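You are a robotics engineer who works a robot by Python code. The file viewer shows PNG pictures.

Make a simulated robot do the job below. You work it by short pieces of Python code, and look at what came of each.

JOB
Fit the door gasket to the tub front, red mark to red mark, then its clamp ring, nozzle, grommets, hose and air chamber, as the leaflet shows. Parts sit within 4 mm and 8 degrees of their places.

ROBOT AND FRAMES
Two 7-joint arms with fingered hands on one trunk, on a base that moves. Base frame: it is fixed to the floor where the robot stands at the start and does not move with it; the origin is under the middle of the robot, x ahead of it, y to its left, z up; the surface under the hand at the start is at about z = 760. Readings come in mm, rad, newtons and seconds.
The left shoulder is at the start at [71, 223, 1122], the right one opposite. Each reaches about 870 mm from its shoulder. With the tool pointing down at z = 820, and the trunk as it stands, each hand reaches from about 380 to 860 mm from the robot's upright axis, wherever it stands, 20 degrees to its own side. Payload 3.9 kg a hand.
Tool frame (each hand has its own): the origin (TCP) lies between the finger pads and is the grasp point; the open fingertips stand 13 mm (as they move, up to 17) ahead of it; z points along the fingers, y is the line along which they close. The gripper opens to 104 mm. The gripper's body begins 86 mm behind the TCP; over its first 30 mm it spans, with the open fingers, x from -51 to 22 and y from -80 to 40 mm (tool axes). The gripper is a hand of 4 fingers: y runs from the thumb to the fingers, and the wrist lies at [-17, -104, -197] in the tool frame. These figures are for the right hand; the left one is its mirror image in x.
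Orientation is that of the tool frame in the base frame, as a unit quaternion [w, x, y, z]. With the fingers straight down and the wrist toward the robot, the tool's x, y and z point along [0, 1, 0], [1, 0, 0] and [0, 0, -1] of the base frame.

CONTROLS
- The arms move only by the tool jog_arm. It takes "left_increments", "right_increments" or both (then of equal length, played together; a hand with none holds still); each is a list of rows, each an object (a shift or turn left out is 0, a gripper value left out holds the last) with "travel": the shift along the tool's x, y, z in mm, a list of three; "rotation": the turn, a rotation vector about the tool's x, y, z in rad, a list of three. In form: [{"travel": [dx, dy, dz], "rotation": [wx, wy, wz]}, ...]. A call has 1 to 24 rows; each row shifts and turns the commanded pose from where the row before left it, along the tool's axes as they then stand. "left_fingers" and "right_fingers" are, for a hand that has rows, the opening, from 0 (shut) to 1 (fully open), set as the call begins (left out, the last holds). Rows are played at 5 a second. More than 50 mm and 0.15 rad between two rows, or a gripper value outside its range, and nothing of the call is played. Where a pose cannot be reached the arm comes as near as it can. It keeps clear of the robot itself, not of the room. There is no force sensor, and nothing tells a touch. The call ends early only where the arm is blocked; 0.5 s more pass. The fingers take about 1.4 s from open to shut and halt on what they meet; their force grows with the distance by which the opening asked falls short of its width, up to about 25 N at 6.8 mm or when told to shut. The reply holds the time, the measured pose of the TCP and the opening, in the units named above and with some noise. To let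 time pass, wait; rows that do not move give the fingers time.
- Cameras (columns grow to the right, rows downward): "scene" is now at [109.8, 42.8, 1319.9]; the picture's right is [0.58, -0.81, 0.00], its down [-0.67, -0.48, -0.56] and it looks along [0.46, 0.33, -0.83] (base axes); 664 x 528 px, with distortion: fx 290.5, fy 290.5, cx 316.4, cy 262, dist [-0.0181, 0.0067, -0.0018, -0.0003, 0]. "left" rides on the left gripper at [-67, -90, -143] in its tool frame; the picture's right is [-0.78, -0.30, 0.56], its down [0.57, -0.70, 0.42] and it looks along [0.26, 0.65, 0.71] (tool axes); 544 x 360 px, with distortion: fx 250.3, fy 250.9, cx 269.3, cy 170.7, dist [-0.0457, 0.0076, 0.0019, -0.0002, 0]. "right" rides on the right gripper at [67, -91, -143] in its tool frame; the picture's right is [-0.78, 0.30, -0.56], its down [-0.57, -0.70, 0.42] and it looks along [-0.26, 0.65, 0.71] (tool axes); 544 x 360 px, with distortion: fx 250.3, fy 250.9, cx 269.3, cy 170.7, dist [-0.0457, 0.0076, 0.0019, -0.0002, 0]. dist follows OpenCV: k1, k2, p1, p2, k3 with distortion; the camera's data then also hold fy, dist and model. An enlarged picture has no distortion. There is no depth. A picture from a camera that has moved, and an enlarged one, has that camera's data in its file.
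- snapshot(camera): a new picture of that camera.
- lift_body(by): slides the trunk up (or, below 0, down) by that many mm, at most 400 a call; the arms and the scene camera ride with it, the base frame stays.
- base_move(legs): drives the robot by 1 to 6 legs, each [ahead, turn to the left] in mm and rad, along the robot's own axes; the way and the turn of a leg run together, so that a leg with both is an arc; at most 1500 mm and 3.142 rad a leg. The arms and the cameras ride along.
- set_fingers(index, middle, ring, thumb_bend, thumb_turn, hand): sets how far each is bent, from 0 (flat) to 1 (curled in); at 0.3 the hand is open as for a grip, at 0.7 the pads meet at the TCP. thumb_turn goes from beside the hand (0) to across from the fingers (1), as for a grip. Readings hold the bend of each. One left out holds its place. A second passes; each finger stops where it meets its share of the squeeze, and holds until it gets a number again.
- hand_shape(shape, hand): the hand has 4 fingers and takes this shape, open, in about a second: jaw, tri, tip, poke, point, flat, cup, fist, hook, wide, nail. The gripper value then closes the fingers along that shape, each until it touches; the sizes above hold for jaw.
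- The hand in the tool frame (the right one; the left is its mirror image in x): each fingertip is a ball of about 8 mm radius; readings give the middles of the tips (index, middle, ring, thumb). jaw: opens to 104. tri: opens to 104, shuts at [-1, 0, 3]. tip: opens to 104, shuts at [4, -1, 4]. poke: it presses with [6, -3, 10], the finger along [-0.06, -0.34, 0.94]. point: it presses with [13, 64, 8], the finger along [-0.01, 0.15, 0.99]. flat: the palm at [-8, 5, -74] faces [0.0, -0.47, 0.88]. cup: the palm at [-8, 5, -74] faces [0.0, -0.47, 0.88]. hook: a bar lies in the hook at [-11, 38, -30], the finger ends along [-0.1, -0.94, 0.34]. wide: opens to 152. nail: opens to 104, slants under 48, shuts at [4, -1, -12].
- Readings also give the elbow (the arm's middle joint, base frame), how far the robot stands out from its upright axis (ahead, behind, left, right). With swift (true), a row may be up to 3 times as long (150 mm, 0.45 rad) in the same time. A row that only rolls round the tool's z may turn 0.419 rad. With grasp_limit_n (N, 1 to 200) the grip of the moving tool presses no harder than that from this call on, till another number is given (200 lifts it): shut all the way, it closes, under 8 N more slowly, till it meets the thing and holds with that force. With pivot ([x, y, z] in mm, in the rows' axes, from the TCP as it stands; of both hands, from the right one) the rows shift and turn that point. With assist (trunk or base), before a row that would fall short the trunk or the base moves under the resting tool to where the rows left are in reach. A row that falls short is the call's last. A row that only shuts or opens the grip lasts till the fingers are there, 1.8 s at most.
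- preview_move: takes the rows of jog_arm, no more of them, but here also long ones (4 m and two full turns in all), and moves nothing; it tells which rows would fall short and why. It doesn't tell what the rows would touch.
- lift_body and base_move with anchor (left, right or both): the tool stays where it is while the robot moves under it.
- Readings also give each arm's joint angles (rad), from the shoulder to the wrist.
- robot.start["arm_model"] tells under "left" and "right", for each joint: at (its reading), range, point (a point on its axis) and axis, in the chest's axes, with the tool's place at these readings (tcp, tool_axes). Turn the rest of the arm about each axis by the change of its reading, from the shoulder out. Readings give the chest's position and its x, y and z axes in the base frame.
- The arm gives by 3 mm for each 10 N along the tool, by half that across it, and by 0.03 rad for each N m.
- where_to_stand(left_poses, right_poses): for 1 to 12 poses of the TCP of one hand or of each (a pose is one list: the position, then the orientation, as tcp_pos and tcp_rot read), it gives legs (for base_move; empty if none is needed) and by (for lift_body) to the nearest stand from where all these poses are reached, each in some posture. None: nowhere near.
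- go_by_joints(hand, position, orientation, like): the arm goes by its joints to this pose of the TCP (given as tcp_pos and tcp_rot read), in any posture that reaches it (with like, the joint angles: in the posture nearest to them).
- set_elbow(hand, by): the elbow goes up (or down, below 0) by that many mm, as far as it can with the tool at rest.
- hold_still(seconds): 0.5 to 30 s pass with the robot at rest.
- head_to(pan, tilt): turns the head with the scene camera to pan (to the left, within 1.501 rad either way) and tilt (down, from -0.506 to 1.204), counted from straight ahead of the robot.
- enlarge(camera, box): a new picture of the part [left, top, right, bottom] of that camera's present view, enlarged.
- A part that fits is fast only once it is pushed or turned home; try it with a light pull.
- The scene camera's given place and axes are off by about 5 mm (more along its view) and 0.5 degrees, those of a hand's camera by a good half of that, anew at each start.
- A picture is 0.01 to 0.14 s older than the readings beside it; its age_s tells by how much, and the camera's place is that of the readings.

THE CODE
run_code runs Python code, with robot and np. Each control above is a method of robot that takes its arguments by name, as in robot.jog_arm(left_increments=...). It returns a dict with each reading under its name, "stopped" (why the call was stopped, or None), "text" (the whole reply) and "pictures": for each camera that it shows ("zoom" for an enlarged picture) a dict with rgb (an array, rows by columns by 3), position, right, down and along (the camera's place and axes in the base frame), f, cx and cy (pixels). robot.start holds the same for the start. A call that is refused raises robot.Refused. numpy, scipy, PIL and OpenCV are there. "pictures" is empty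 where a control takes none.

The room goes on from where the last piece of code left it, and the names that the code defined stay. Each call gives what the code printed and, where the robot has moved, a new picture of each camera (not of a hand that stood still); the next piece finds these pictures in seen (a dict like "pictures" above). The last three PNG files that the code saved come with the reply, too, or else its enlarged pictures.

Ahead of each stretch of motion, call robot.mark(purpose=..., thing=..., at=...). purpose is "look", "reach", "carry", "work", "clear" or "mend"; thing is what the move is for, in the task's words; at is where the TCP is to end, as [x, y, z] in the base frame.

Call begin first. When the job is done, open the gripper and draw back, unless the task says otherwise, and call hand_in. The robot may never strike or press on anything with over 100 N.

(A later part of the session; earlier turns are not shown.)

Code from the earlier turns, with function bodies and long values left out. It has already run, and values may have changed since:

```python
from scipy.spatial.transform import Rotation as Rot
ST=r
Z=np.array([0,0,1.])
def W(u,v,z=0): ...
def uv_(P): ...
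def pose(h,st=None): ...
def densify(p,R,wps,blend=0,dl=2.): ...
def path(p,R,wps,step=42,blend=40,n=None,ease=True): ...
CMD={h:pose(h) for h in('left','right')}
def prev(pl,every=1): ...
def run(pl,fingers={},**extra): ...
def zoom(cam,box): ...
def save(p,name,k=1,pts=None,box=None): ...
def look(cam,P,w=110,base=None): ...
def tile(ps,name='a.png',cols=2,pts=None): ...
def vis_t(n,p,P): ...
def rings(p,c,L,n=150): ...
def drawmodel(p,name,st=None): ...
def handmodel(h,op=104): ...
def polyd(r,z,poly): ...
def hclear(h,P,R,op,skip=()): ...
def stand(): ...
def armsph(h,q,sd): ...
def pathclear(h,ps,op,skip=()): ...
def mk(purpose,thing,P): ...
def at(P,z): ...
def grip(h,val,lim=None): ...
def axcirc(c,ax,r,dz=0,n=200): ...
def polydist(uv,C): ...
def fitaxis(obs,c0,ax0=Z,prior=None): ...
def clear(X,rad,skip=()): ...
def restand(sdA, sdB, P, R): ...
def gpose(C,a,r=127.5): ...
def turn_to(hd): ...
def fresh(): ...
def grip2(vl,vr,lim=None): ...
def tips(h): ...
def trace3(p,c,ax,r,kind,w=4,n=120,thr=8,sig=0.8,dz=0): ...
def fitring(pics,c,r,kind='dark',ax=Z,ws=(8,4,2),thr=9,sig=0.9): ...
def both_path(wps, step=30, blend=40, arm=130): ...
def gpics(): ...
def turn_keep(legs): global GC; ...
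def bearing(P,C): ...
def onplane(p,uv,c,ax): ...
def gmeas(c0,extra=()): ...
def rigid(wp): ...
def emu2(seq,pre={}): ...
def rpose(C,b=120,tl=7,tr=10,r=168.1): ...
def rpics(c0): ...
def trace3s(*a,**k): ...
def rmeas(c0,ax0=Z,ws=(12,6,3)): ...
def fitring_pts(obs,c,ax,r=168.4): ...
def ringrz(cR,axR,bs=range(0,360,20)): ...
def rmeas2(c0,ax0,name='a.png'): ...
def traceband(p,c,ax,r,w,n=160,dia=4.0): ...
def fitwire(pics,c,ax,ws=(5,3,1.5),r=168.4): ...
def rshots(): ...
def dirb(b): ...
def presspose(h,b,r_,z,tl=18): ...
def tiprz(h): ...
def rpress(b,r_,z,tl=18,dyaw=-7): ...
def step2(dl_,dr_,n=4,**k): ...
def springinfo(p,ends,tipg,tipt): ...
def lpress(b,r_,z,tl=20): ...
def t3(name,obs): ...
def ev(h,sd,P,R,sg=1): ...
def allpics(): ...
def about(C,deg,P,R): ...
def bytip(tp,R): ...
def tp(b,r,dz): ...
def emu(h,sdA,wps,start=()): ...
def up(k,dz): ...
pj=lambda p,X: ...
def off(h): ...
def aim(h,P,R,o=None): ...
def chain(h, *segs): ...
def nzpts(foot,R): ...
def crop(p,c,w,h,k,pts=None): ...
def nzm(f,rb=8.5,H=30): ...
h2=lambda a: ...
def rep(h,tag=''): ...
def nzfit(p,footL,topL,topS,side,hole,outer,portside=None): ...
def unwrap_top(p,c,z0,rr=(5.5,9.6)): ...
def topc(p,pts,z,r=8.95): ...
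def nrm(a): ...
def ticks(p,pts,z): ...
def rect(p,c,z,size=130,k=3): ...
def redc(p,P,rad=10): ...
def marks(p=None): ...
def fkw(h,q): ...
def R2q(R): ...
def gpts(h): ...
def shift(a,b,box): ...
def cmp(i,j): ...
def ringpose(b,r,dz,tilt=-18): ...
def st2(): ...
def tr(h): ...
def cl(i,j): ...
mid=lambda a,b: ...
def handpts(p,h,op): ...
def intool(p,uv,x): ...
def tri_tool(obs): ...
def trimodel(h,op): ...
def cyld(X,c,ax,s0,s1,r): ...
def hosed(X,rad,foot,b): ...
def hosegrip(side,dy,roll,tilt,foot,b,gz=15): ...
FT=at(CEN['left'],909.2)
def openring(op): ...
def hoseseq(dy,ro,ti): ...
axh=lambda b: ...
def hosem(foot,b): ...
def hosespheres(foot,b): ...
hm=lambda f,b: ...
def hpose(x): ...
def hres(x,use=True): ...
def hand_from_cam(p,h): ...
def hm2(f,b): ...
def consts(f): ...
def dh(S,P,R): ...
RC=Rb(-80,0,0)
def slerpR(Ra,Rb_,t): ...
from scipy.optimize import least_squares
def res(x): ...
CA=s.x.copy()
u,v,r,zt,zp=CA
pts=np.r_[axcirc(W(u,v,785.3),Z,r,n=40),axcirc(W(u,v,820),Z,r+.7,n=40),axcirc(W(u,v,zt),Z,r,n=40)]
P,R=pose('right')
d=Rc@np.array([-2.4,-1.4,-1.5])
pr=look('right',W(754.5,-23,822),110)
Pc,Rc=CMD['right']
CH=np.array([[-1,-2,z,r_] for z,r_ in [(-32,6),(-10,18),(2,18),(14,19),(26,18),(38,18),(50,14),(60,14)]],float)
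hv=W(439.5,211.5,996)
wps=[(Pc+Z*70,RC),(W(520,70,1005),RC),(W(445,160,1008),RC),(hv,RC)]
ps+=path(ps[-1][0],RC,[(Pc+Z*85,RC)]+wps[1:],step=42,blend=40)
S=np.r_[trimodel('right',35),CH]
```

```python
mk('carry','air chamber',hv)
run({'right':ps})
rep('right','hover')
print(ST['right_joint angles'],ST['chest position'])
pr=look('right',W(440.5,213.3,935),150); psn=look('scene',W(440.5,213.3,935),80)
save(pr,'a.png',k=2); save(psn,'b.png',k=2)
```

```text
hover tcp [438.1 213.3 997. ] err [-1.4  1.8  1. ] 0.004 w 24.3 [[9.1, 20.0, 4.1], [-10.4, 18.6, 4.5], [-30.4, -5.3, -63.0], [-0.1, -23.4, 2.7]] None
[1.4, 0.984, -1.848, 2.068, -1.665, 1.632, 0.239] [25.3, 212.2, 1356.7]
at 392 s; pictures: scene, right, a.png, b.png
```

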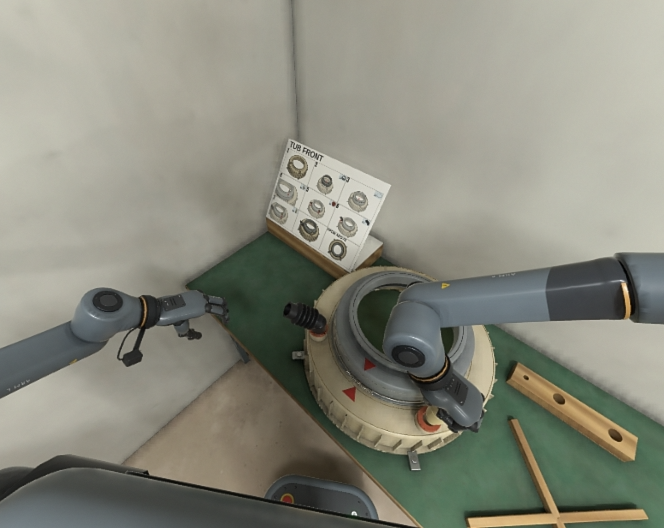

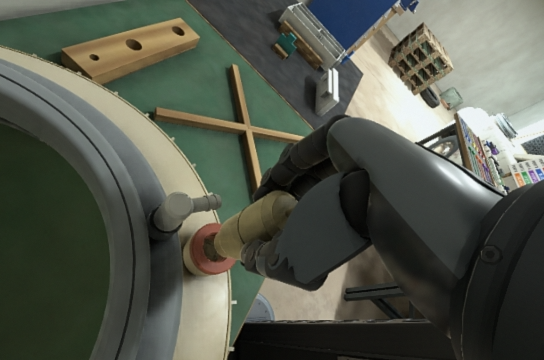

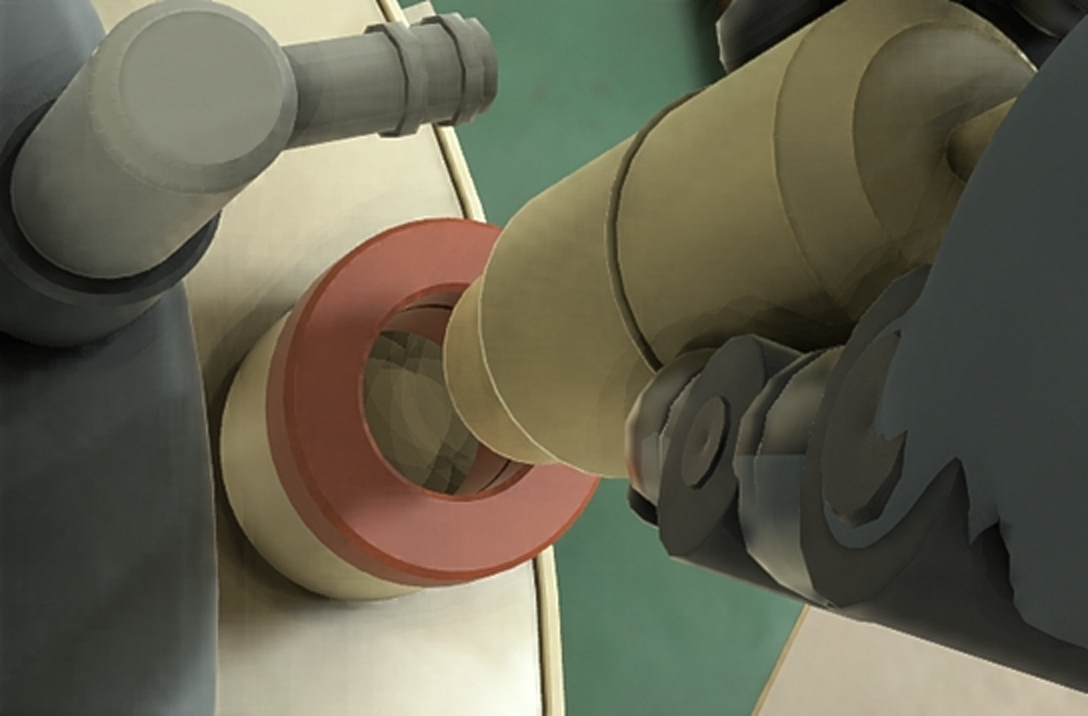

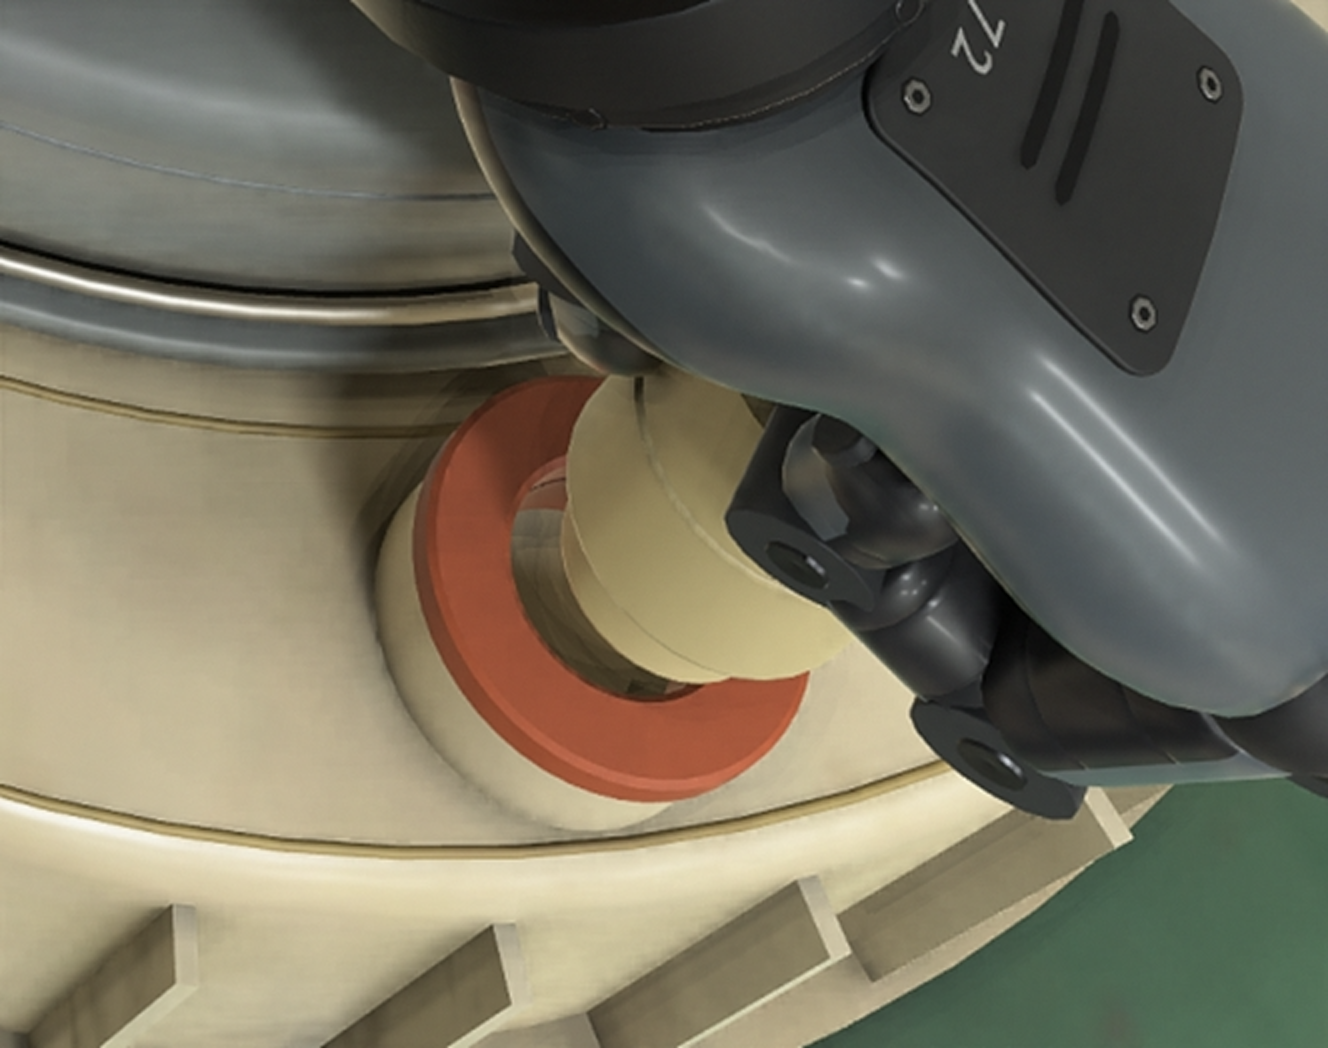

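```python
A=lambda l: np.array(h2(l))
gh_r=A([(362,380),(372,430),(405,478),(455,500),(500,490),(530,468),(378,325),(410,295),(450,284)])
gh_s=A([(512,550),(520,490),(545,465),(530,615),(570,668),(620,696),(660,700),(700,686)])
peg_r=A([(444,350),(447,385),(462,420),(490,448),(525,462),(455,305)])
bb_r=A([(480,310),(484,355),(500,400),(535,445),(575,470),(615,477),(488,265),(515,215)])
rib_r=A([(690,95),(650,130),(620,180),(613,230),(620,290),(640,340),(657,368)])
sh_r=A([(810,25),(783,80),(775,140),(782,210),(805,275),(835,315)])
peg_s=A([(562,540),(572,585),(600,630),(650,668),(700,683)])
bb_s=A([(567,460),(572,510),(600,575),(650,630),(710,668),(770,680),(820,668),(585,402)])
rib_s=A([(638,385),(650,450),(690,520),(730,560)])
def fitg(p,pts_):
    s=least_squares(lambda x: polydist(pts_,pj(p,axcirc(W(x[0],x[1],909.3),Z,x[2],n=200))),[440,213,14])
    return s.x,np.abs(s.fun).mean()
gr,e1=fitg(pr,gh_r); gs,e2=fitg(psn,gh_s); print(gr.round(2),e1,gs.round(2),e2)
dS=W(gs[0],gs[1],0)-W(gr[0],gr[1],0)   # scene view offset relative to the hand camera
def chm(x):
    f=W(x[0],x[1],x[2]); ax=W(x[3],x[4],1)-W(0,0,0); ax/=np.linalg.norm(ax); return f,ax
def resc(x):
    f,ax=chm(x); L,rp,rb=x[5:8]
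    c=lambda s,r: axcirc(f+ax*s,ax,r,n=200)
    return np.r_[polydist(peg_r,pj(pr,c(-L,rp))),polydist(bb_r,pj(pr,c(0,rb))),polydist(rib_r,pj(pr,c(x[8],rb+0.5))),polydist(sh_r,pj(pr,c(66,rb))),
      polydist(peg_s,pj(psn,c(-L,rp)+dS)),polydist(bb_s,pj(psn,c(0,rb)+dS)),0.3*polydist(rib_s,pj(psn,c(x[8],rb+0.5)+dS)),(L-22)*0.3,(rb-18)*1.0,(x[8]-34.5)*0.5]
s=least_squares(resc,[439,214,948,0,0,22,13.4,18,34.5]); xc=s.x; print(xc.round(3),np.abs(s.fun).mean().round(2))
f,ax=chm(xc); tip=f-ax*xc[5]; print('peg tip',uv_(tip).round(2),'lean deg',np.degrees(xc[3:5]).round(2))
P,R=pose('right'); print('foot in tool',(R.T@(f-P)).round(1))
c=lambda s,r: axcirc(f+ax*s,ax,r,n=50)
M=np.r_[c(-xc[5],xc[6]),c(0,xc[7]),c(xc[8],xc[7]+.5),c(66,xc[7]),axcirc(W(gr[0],gr[1],909.3),Z,gr[2],n=50),axcirc(W(gr[0],gr[1],908.5),Z,24,n=50)]
save(pr,'a.png',k=2,pts=pj(pr,M)); save(psn,'b.png',k=2,pts=pj(psn,M+dS))
```

```text
[441.69 212.05  14.36] 0.5367175118345994 [441.95 212.58  14.49] 0.7471310845302206
[439.472 210.951 949.999  -0.001   0.052  23.034  13.429  18.267  35.687] 0.62
peg tip [439.5  209.75 927.  ] lean deg [-0.08  2.98]
foot in tool [ 1.   2.5 47. ]
at 392 s; pictures: a.png, b.png
```

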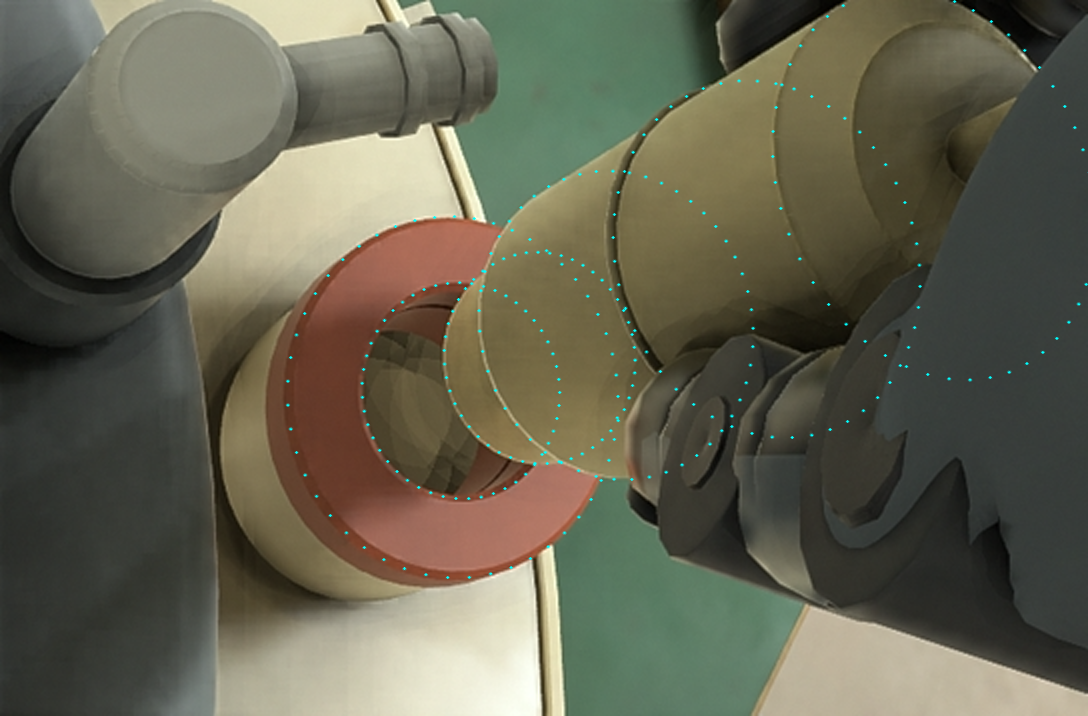

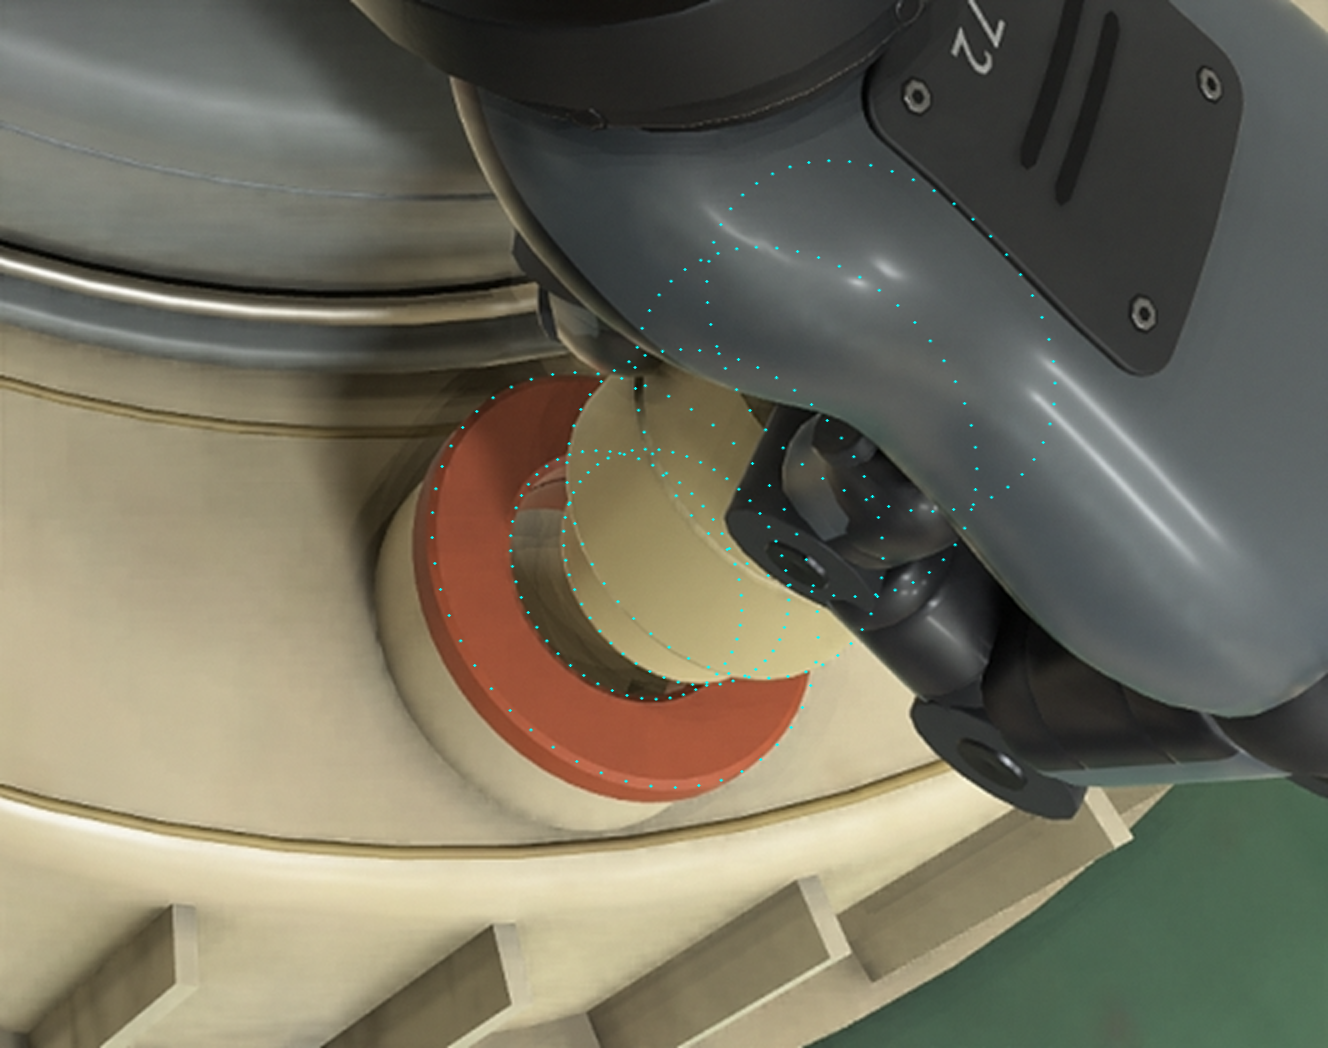

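```python
P,R=pose('right'); Pc,Rc=CMD['right']
rv=np.cross(ax,Z); Q=Rot.from_rotvec(rv/np.linalg.norm(rv)*np.arcsin(np.linalg.norm(rv))).as_matrix()
tgt=W(gr[0],gr[1],912.0)
Pn=tgt+Q@(P-tip)
tipT=R.T@(tip-P); axT=R.T@ax
Pcn=Pc+(Pn-P); Rcn=Q@Rc
print(uv_(Pn).round(1))
ps=path(Pc,Rc,[(Pcn,Rcn)],step=6,blend=0)
mk('carry','air chamber',Pn-Z*25)
run({'right':ps})
rep('right','mouth')
pr2=look('right',W(440.5,213.3,925),150); ps2=look('scene',W(440.5,213.3,925),80)
P,R=pose('right'); tip2=P+R@tipT; ax2=R@axT; print(uv_(tip2).round(1),(uv_(ax2*100)-uv_(0*ax2)).round(1))
c=lambda s,r: axcirc(tip2+ax2*(s+xc[5]),ax2,r,n=50)
M=np.r_[c(-xc[5],xc[6]),c(0,xc[7]),c(66,xc[7]),axcirc(W(gr[0],gr[1],909.3),Z,gr[2],n=50)]
save(pr2,'a.png',k=2,pts=pj(pr2,M)); save(ps2,'b.png',k=2,pts=pj(ps2,M+dS))
```

```text
[440.4 212.  982.1]
mouth tcp [441.9 211.5 981.4] err [0.1 1.4 0.3] 0.001 w 24.3 [[9.1, 20.0, 4.1], [-10.4, 18.6, 4.5], [-30.4, -5.3, -63.0], [-0.1, -23.4, 2.7]] None
[443.4 211.7 911.3] [ -0.3  -0.2 100. ]
at 393 s; pictures: scene, right, a.png, b.png
```

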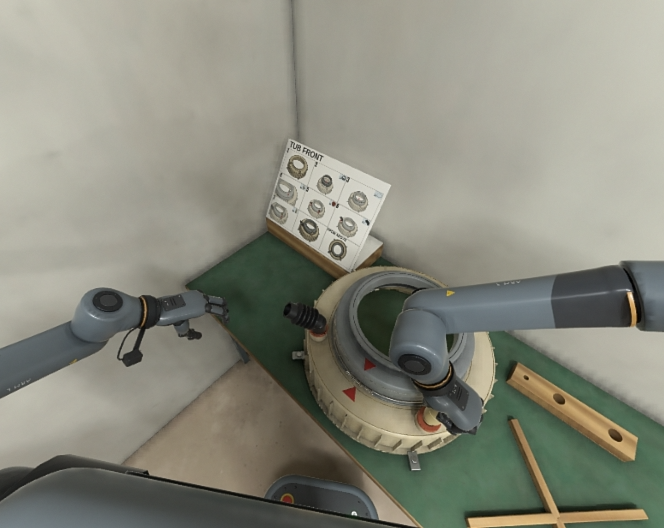

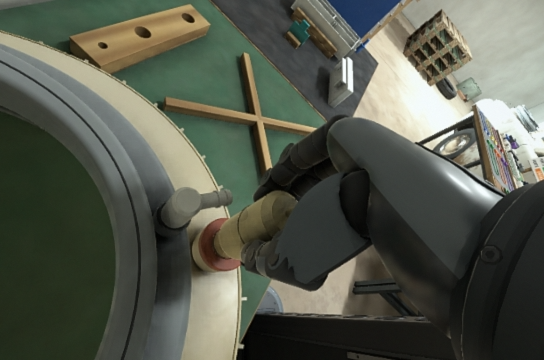

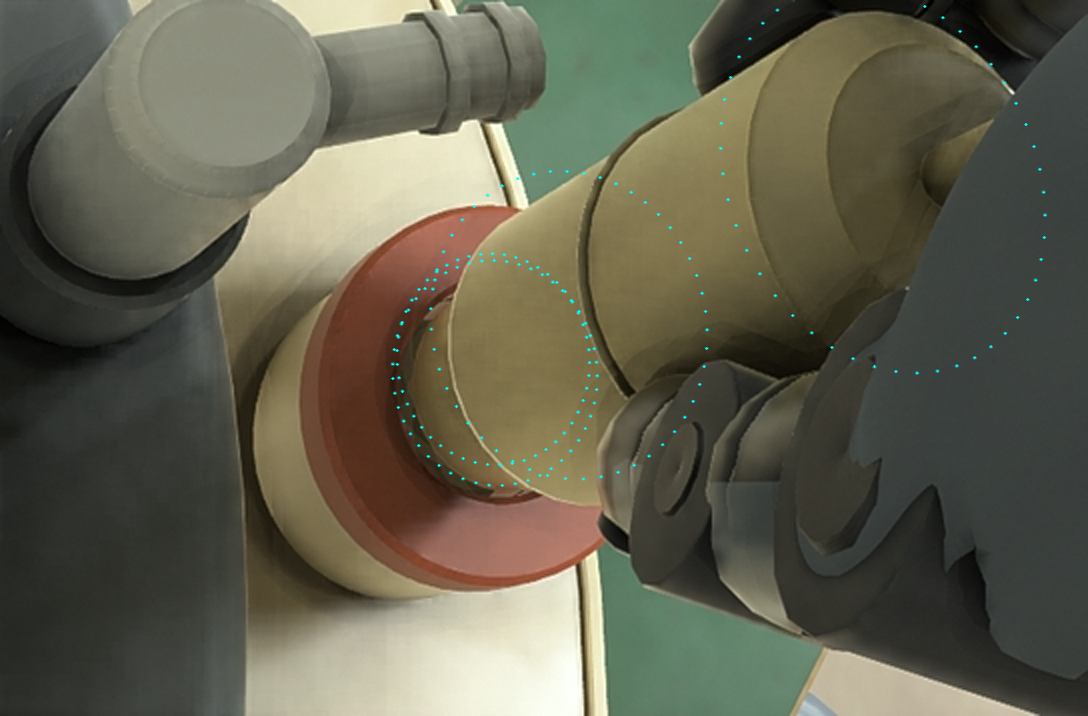

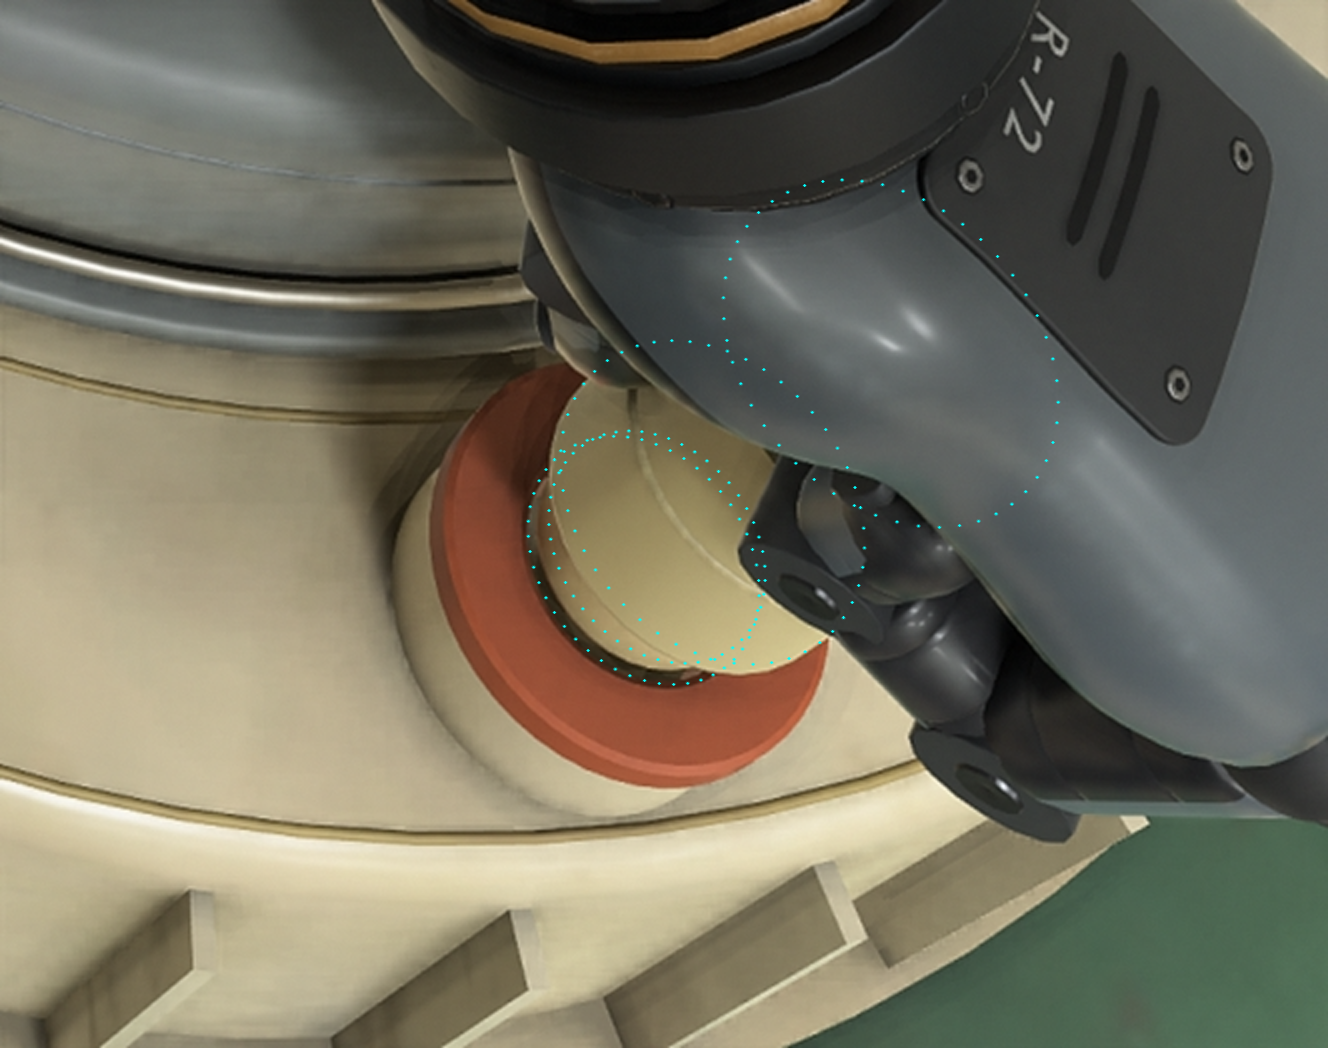

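```python
g1,_=fitg(pr2,A([(402,385),(412,435),(445,478),(490,502),(535,498),(410,335),(435,300)]))
g2,_=fitg(ps2,A([(528,530),(535,495),(540,590),(575,642),(620,675),(670,687),(712,678)]))
print(g1,g2)
p1=A([(411,375),(420,420),(448,462),(490,488),(525,490),(418,330)]); p2=A([(539,525),(548,575),(580,622),(630,660),(675,670),(542,495)])
def rr(x): return np.r_[polydist(p1,pj(pr2,axcirc(W(g1[0]+x[0],g1[1]+x[1],909.3+x[2]),Z,13.43,n=200))),polydist(p2,pj(ps2,axcirc(W(g2[0]+x[0],g2[1]+x[1],909.3+x[2]),Z,13.43,n=200)))]
s=least_squares(rr,[0,0,2.5]); print(s.x.round(2),np.abs(s.fun).mean()); dd=s.x
```

```text
[439.335 212.461  14.725] [441.415 212.373  14.225]
[0.69 0.43 2.02] 0.6240228589382345
at 393 s; pictures: none, as the robot has not moved
```

```python
Pc,Rc=CMD['right']
d=W(-dd[0],-dd[1],0)-W(0,0,0)
mk('work','air chamber',Pc+d-Z*25)
run({'right':[(Pc+d-Z*2,Rc),(Pc+d-Z*6,Rc),(Pc+d-Z*11,Rc)]})
rep('right','in 9')
if off('right')[2]<3.0:
    Pc,Rc=CMD['right']
    run({'right':[(Pc-Z*5,Rc),(Pc-Z*10,Rc),(Pc-Z*14,Rc),(Pc-Z*16,Rc)]})
    rep('right','seated?')
pr2=look('right',W(440.5,213.3,925),150); ps2=look('scene',W(440.5,213.3,925),80)
save(pr2,'a.png',k=2); save(ps2,'b.png',k=1)
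```

```text
in 9 tcp [441.5 210.5 971. ] err [0.4 0.8 0.9] 0.004 w 24.3 [[9.1, 20.0, 4.1], [-10.4, 18.6, 4.5], [-30.4, -5.3, -63.0], [-0.1, -23.4, 2.7]] None
seated? tcp [440.9 212.2 955.4] err [-0.2  2.4  1.3] 0.004 w 24.0 [[9.1, 20.0, 4.1], [-10.4, 18.6, 4.5], [-30.1, -3.8, -64.6], [-0.1, -23.4, 2.7]] None
at 395 s; pictures: scene, right, a.png, b.png
```

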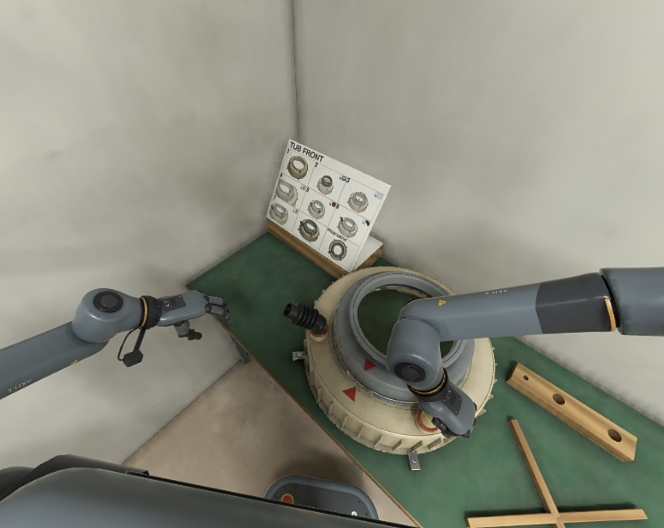

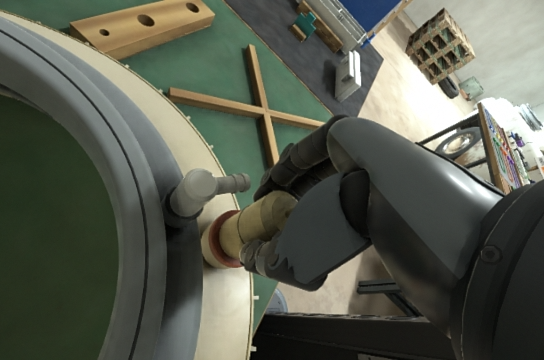

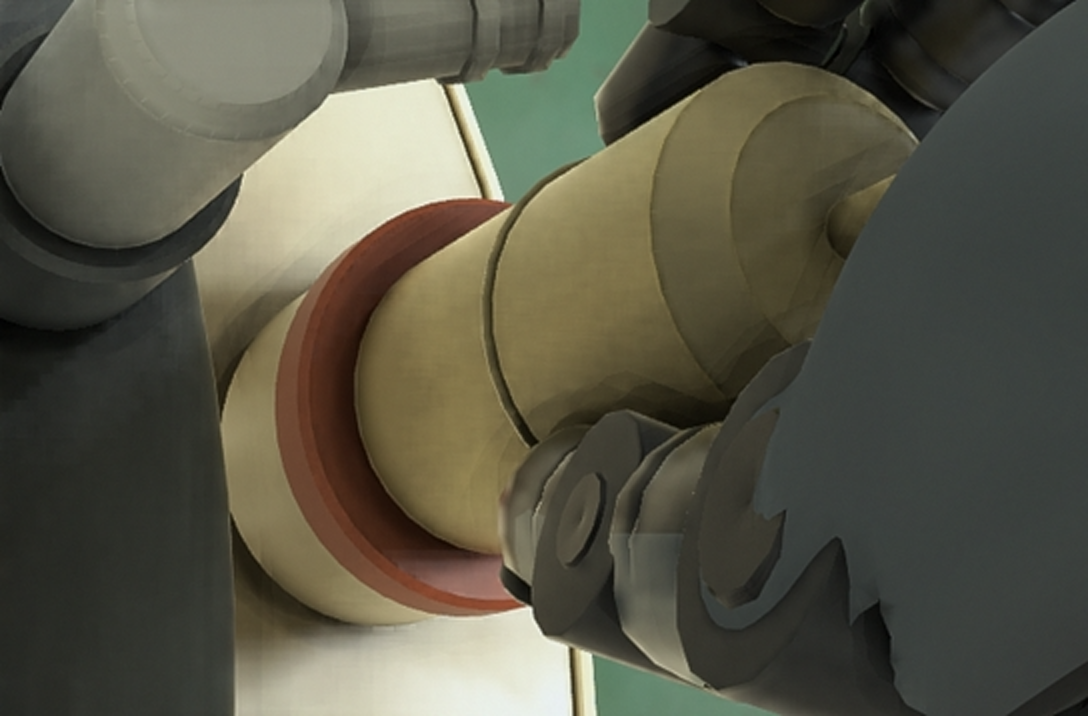

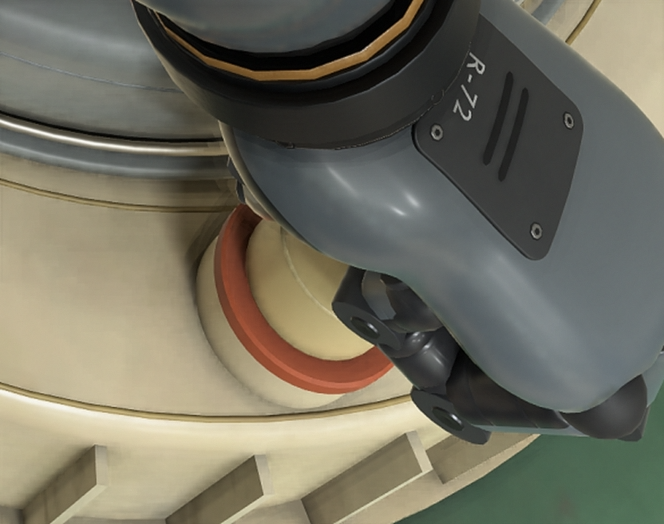

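```python
Pc,Rc=CMD['right']
run({'right':[(Pc-Z*3,Rc),(Pc-Z*6,Rc),(Pc-Z*8,Rc)]})
rep('right','press8')
boxC=[190,160,330,290]
pA=zoom('right',boxC); save(pA,'a.png',k=2)
```

```text
press8 tcp [440.3 212.5 955.5] err [-0.8  2.8  9.4] 0.004 w 24.8 [[9.6, 19.1, 2.6], [-10.9, 18.0, 3.5], [-30.1, -3.8, -64.6], [-0.1, -23.4, 2.7]] None
at 396 s; pictures: scene, a.png
```

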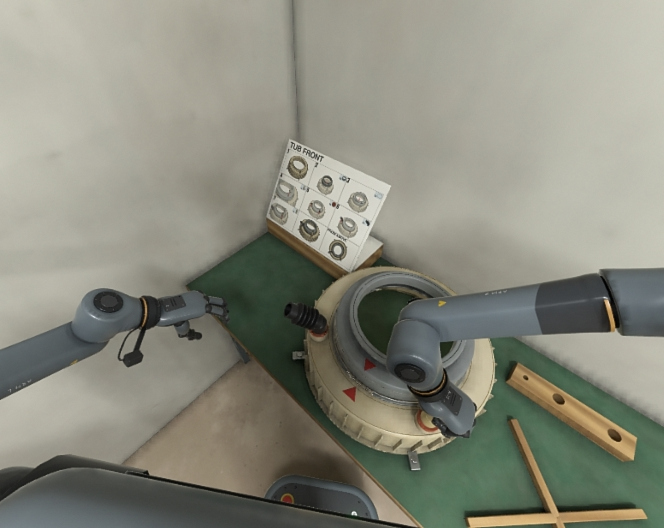

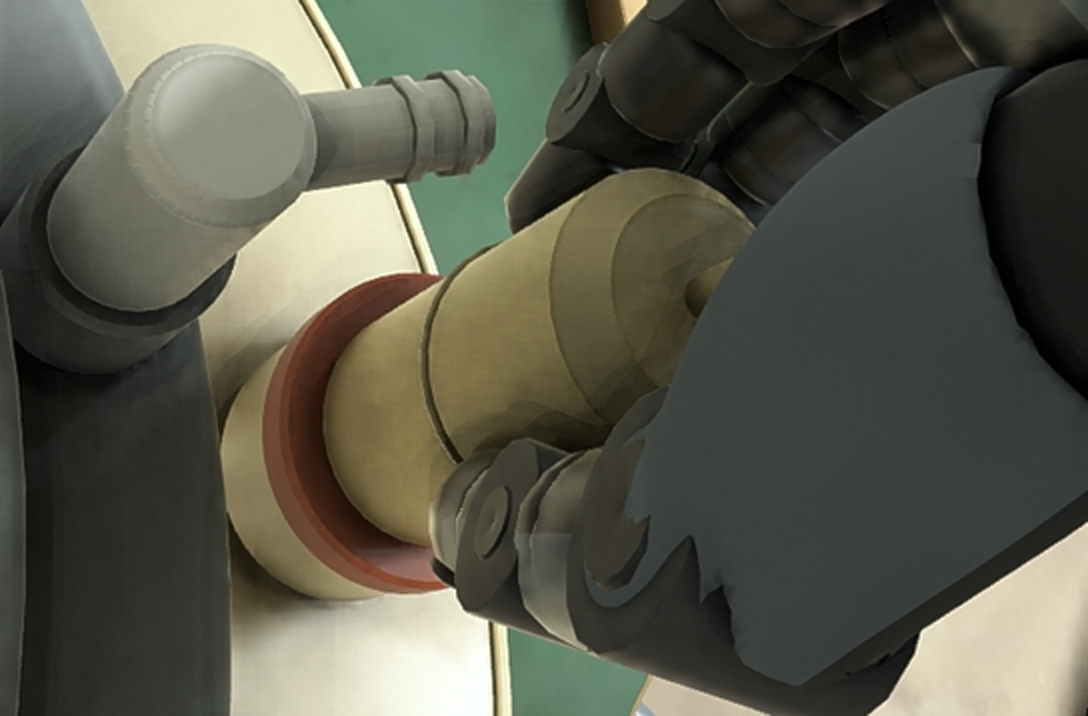

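```python
Pc,Rc=CMD['right']
run({'right':[(Pc+Z*4,Rc),(Pc+Z*8,Rc),(Pc+Z*12,Rc)]})
rep('right','pull')
pB=zoom('right',boxC); tile([pA,pB],'a.png',cols=2); save(pB,'b.png',k=2)
```

```text
pull tcp [441.6 210.1 956.2] err [ 0.5  0.3 -1.9] 0.004 w 24.2 [[8.6, 19.7, 3.4], [-11.0, 17.9, 4.8], [-30.1, -3.8, -64.6], [0.5, -24.5, 3.4]] None
at 397 s; pictures: scene, a.png, b.png
```

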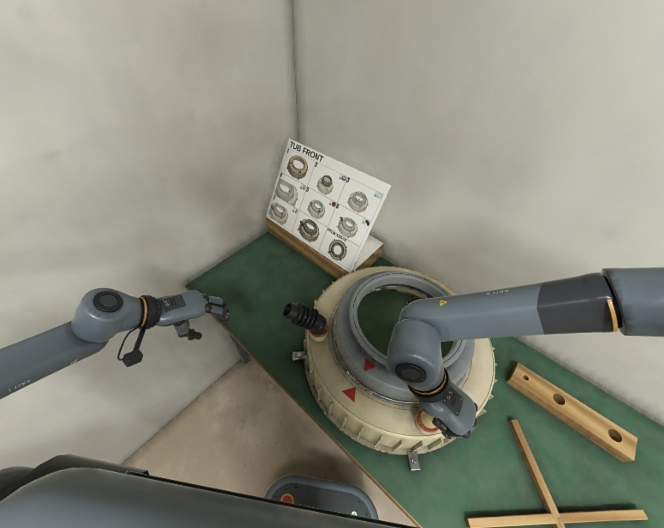

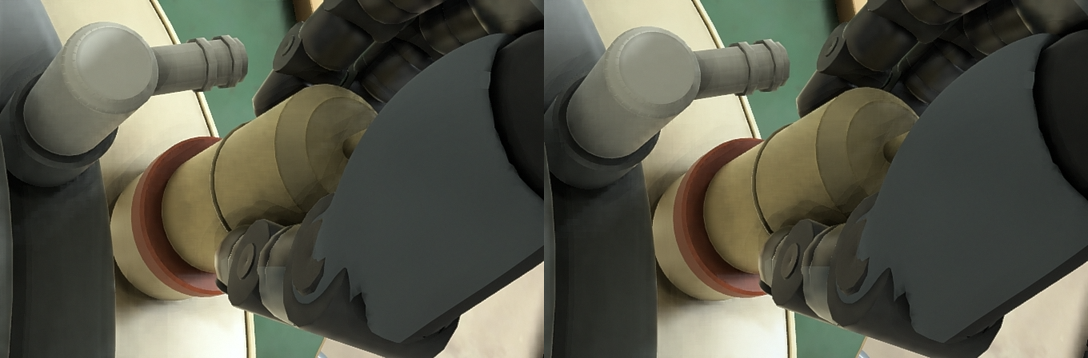

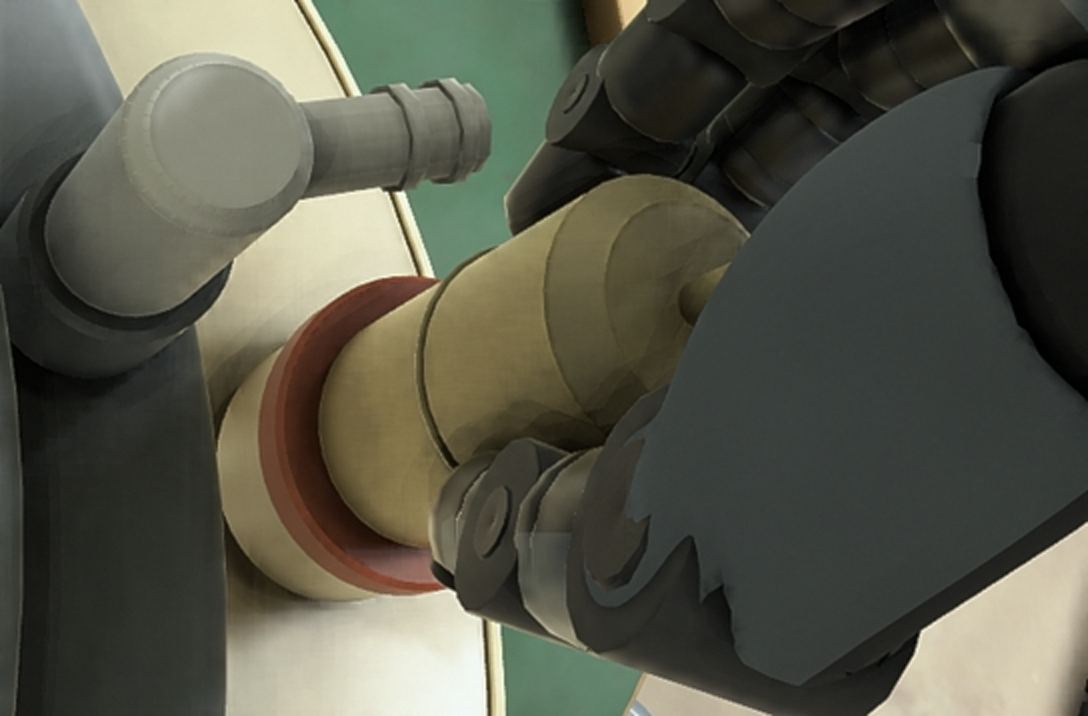

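```python
Pc,Rc=CMD['right']
P,R=pose('right')
chs=np.array([[*W(441.5,211.5,z),r_] for z,r_ in [(920,18.5),(932,18.5),(944,19),(956,18.5),(964,18.3),(972,14),(984,5),(994,4)]])
home=W(455,30,1060)
ps=path(Pc,Rc,[(Pc+Z*100,Rc),(home,RC)],step=40,blend=30)
S=trimodel('right',70)
for p_,r_ in zip(*densify(Pc,Rc,ps,0,12)):
    X=p_+S[:,:3]@r_.T
    dch=(np.linalg.norm(X[:,None]-chs[None,:,:3],axis=2)-S[:,3:4]-chs[None,:,3]).min()
    print(uv_(p_).round(), round(dch), {k:round(float(np.min(v))) for k,v in clear(X,S[:,3]).items() if np.min(v)<45})
print(prev({'right':ps}))
```

```text
[441. 210. 958.] 15 {'tub': 44, 'pR': 44, 'gasket': 24, 'noz': 41, 'spout': 37}
[441. 210. 969.] 15 {'gasket': 31, 'noz': 42, 'spout': 37}
[441. 210. 979.] 17 {'gasket': 38, 'noz': 43, 'spout': 38}
[441. 210. 989.] 20 {'noz': 44, 'spout': 39}
[441. 210. 998.] 25 {'noz': 45, 'spout': 39}
[ 441.  210. 1008.] 30 {'spout': 41}
[ 441.  210. 1018.] 34 {'spout': 44}
[ 441.  207. 1026.] 36 {}
[ 441.  204. 1035.] 40 {}
[ 442.  202. 1044.] 45 {}
[ 442.  199. 1053.] 51 {}
[ 443.  190. 1054.] 48 {}
[ 443.  181. 1056.] 47 {}
[ 444.  171. 1057.] 47 {}
[ 445.  162. 1059.] 49 {}
[ 446.  153. 1059.] 51 {}
[ 446.  143. 1059.] 54 {}
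[ 447.  133. 1059.] 59 {}
[ 448.  124. 1059.] 64 {}
[ 448.  114. 1059.] 70 {}
[ 449.  105. 1059.] 77 {}
[ 450.   95. 1059.] 84 {}
[ 451.   86. 1059.] 92 {}
[ 451.   76. 1060.] 100 {}
[ 452.   66. 1060.] 108 {}
[ 453.   57. 1060.] 117 {}
[ 454.   47. 1060.] 125 {}
[ 454.   39. 1060.] 133 {}
[ 455.   30. 1060.] 141 {}
every row is in reach
right fingertips at the last pose, as now bent (base frame): [[452.0, 118.0, 1057.0], [434.0, 111.0, 1056.0], [408.0, 124.0, 1125.0], [427.0, 155.0, 1057.0]]
at 397 s; pictures: scene
```

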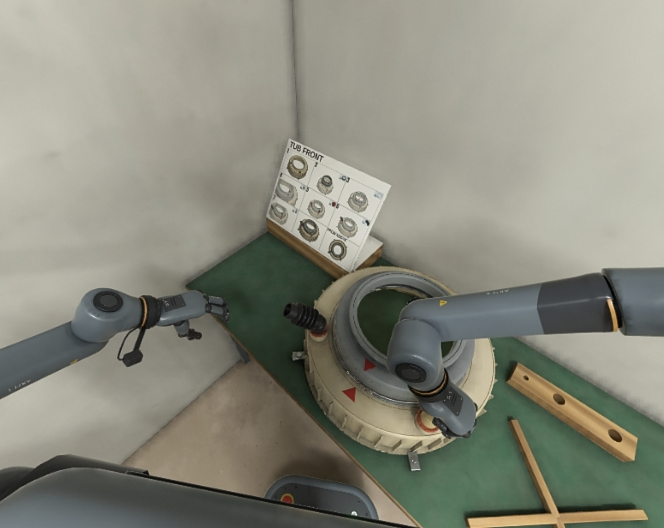

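```python
Pc,Rc=CMD['right']
mk('clear','air chamber',home)
run({'right':[(Pc-Z*2.5,Rc)]*5},{'right':0.68})
rep('right','open')
if ST['right_gripper_width']>50:
    Pc,Rc=CMD['right']
    ps=path(Pc,Rc,[(Pc+Z*103,Rc),(home,RC)],step=40,blend=30)
    run({'right':ps})
    rep('right','back')
print(marks())
```

```text
open tcp [441.1 210.4 955.6] err [0.  0.6 0. ] 0.002 w 69.5 [[10.9, 42.6, 3.5], [-11.0, 43.1, 3.8], [-29.8, -7.4, -53.5], [0.3, -43.8, 3.0]] None
back tcp [ 458.7   33.6 1059.7] err [ 3.7  3.6 -0.3] 0.005 w 70.2 [[10.9, 42.6, 3.5], [-11.0, 43.1, 3.8], [-29.8, -7.4, -53.5], [0.3, -43.8, 3.0]] None
marks diff [56.4  0.7] (seated, aligned: 56.6, 0.25)
{'position': array([ 105.2,  316.5, 1567.4]), 'right': array([ 0.829, -0.559,  0.   ]), 'down': array([-0.42 , -0.623, -0.66 ]), 'along': array([ 0.369,  0.547, -0.752]), 'f': 2669.2, 'cx': -44.0, 'cy': -848.0, 'age_s': 0.026, 'rgb': array([[[113, 100,  75],
        [111,  97,  73],
        [110,  98,  72],
        ...,
        [ 39,  49,  31],
        [ 39,  50,  31],
        [ 39,  49,  29]],

       [[113, 100,  76],
        [111,  99,  75],
        [109,  97,  72],
        ...,
        [ 40,  49,  31],
        [ 40,  49,  30],
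        [ 40,  49,  30]],

       [[114, 102,  78],
        [111,  99,  75],
        [111,  99,  75],
        ...,
        [ 39,  48,  29],
        [ 40,  49,  30],
        [ 40,  49,  31]],

       ...,

       [[ 21,  31,  24],
        [ 22,  31,  24],
        [ 17,  25,  17],
        ...,
        [177, 166, 136],
        [179, 167, 137],
        [178, 167, 136]],

       [[ 21,  31,  24],
        [ 21,  32,  24],
        [ 21,  31,  22],
        ...,
        [176, 165, 135],
        [177, 166, 136],
        [178, 167, 137]],

       [[ 22,  32,  24],
        [ 20,  31,  22],
        [ 21,  31,  22],
        ...,
        [176, 165, 135],
        [178, 166, 137],
        [178, 166, 137]]], shape=(524, 664, 3), dtype=uint8), 'cam': 'scene', 'st': {'stopped': None, 'time': 400.7, 'left_tcp_pos': [89.5, 729.4, 964.3], 'left_tcp_rot': [0.073, 0.697, 0.709, 0.077], 'left_gripper_width': 52.2, 'left_shape': 'tri', 'left_bend': [0.5, 0.51, 0.95, 0.5, 1.0], 'left_fingertips': [[-10.0, 34.0, 3.5], [10.4, 33.8, 3.0], [29.5, -7.5, -53.9], [0.0, -35.5, 3.4]], 'left_joint angles': [-0.349, 1.318, -0.321, 1.813, -0.927, 0.461, 1.73], 'left_elbow': [-317.8, 577.7, 1281.3], 'right_tcp_pos': [439.4, 135.9, 1059.7], 'right_tcp_rot': [0.001, 0.98, 0.198, -0.002], 'right_gripper_width': 70.2, 'right_shape': 'tri', 'right_bend': [0.43, 0.43, 0.95, 0.44, 0.99], 'right_fingertips': [[10.9, 42.6, 3.5], [-11.0, 43.1, 3.8], [-29.8, -7.4, -53.5], [0.3, -43.8, 3.0]], 'right_joint angles': [1.829, 1.88, -2.403, 2.513, -1.991, 1.634, -0.182], 'right_elbow': [468.6, -41.9, 1450.3], "right joints allow a turn about the tool's z of": [3.316, 0.0], 'trunk travel left (down, up)': [-810.0, 130.0], 'robot x, y, heading': [28.4, 213.8, 0.823], 'stands out': [480.0, 235.0, 568.0, 573.0], 'chest position': [27.0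, 212.7, 1359.7], 'chest axes': [[0.6781, 0.735, -0.0007], [-0.735, 0.6781, -0.0001], [0.0004, 0.0006, 1.0]], 'head pan, tilt': [0.152, 0.85]}}
at 401 s; pictures: scene, right, 1025_zoom.png
```

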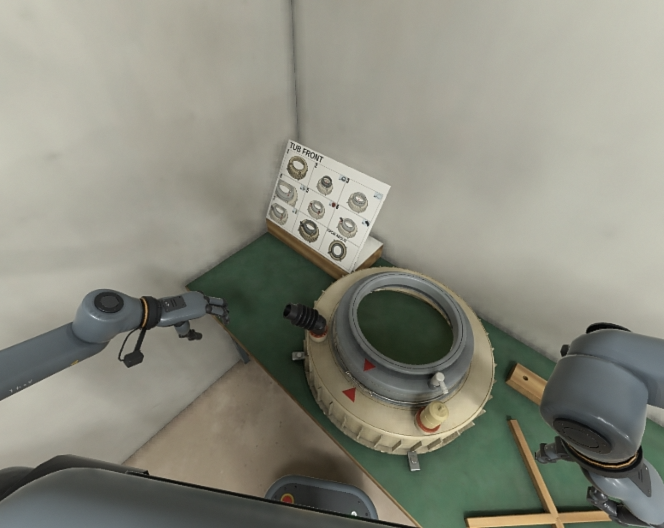

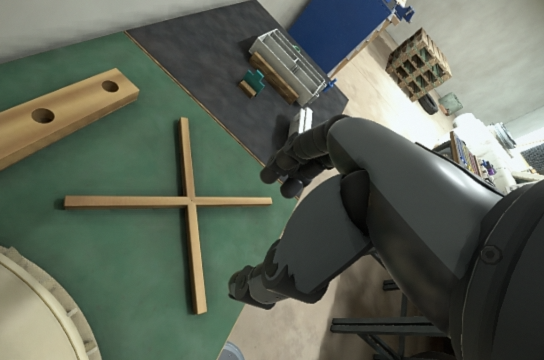

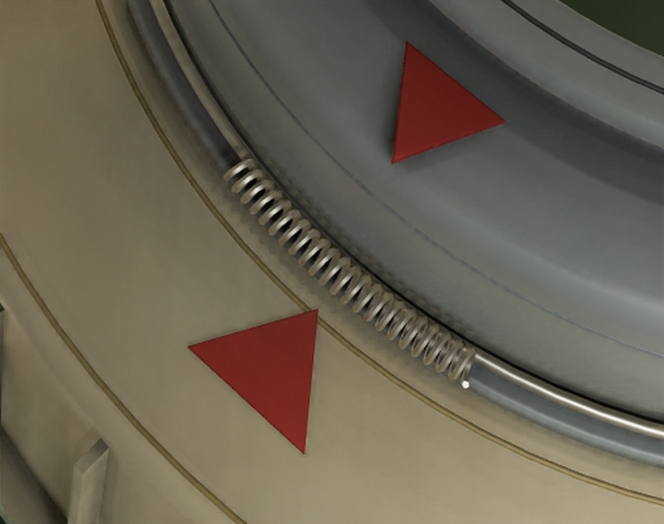

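```python
pw=zoom('scene',[270,255,520,455]); save(pw,'a.png',k=2)
pn=zoom('scene',[395,360,485,440]); 
M=np.r_[axcirc(W(441.7,212.3,909.3),Z,24,n=40),axcirc(W(441.7,212.3,909.3+66),Z,18.2,n=40),W(441.7,212.3,909.3+88.5)[None]]
save(pn,'b.png',k=2,pts=pj(pn,M))
ph=zoom('scene',[270,285,350,348])
save(ph,'c.png',k=2,pts=pj(ph,hm2(W(440,522,FT),132.4)))
```

```text
at 401 s; pictures: a.png, b.png, c.png
```

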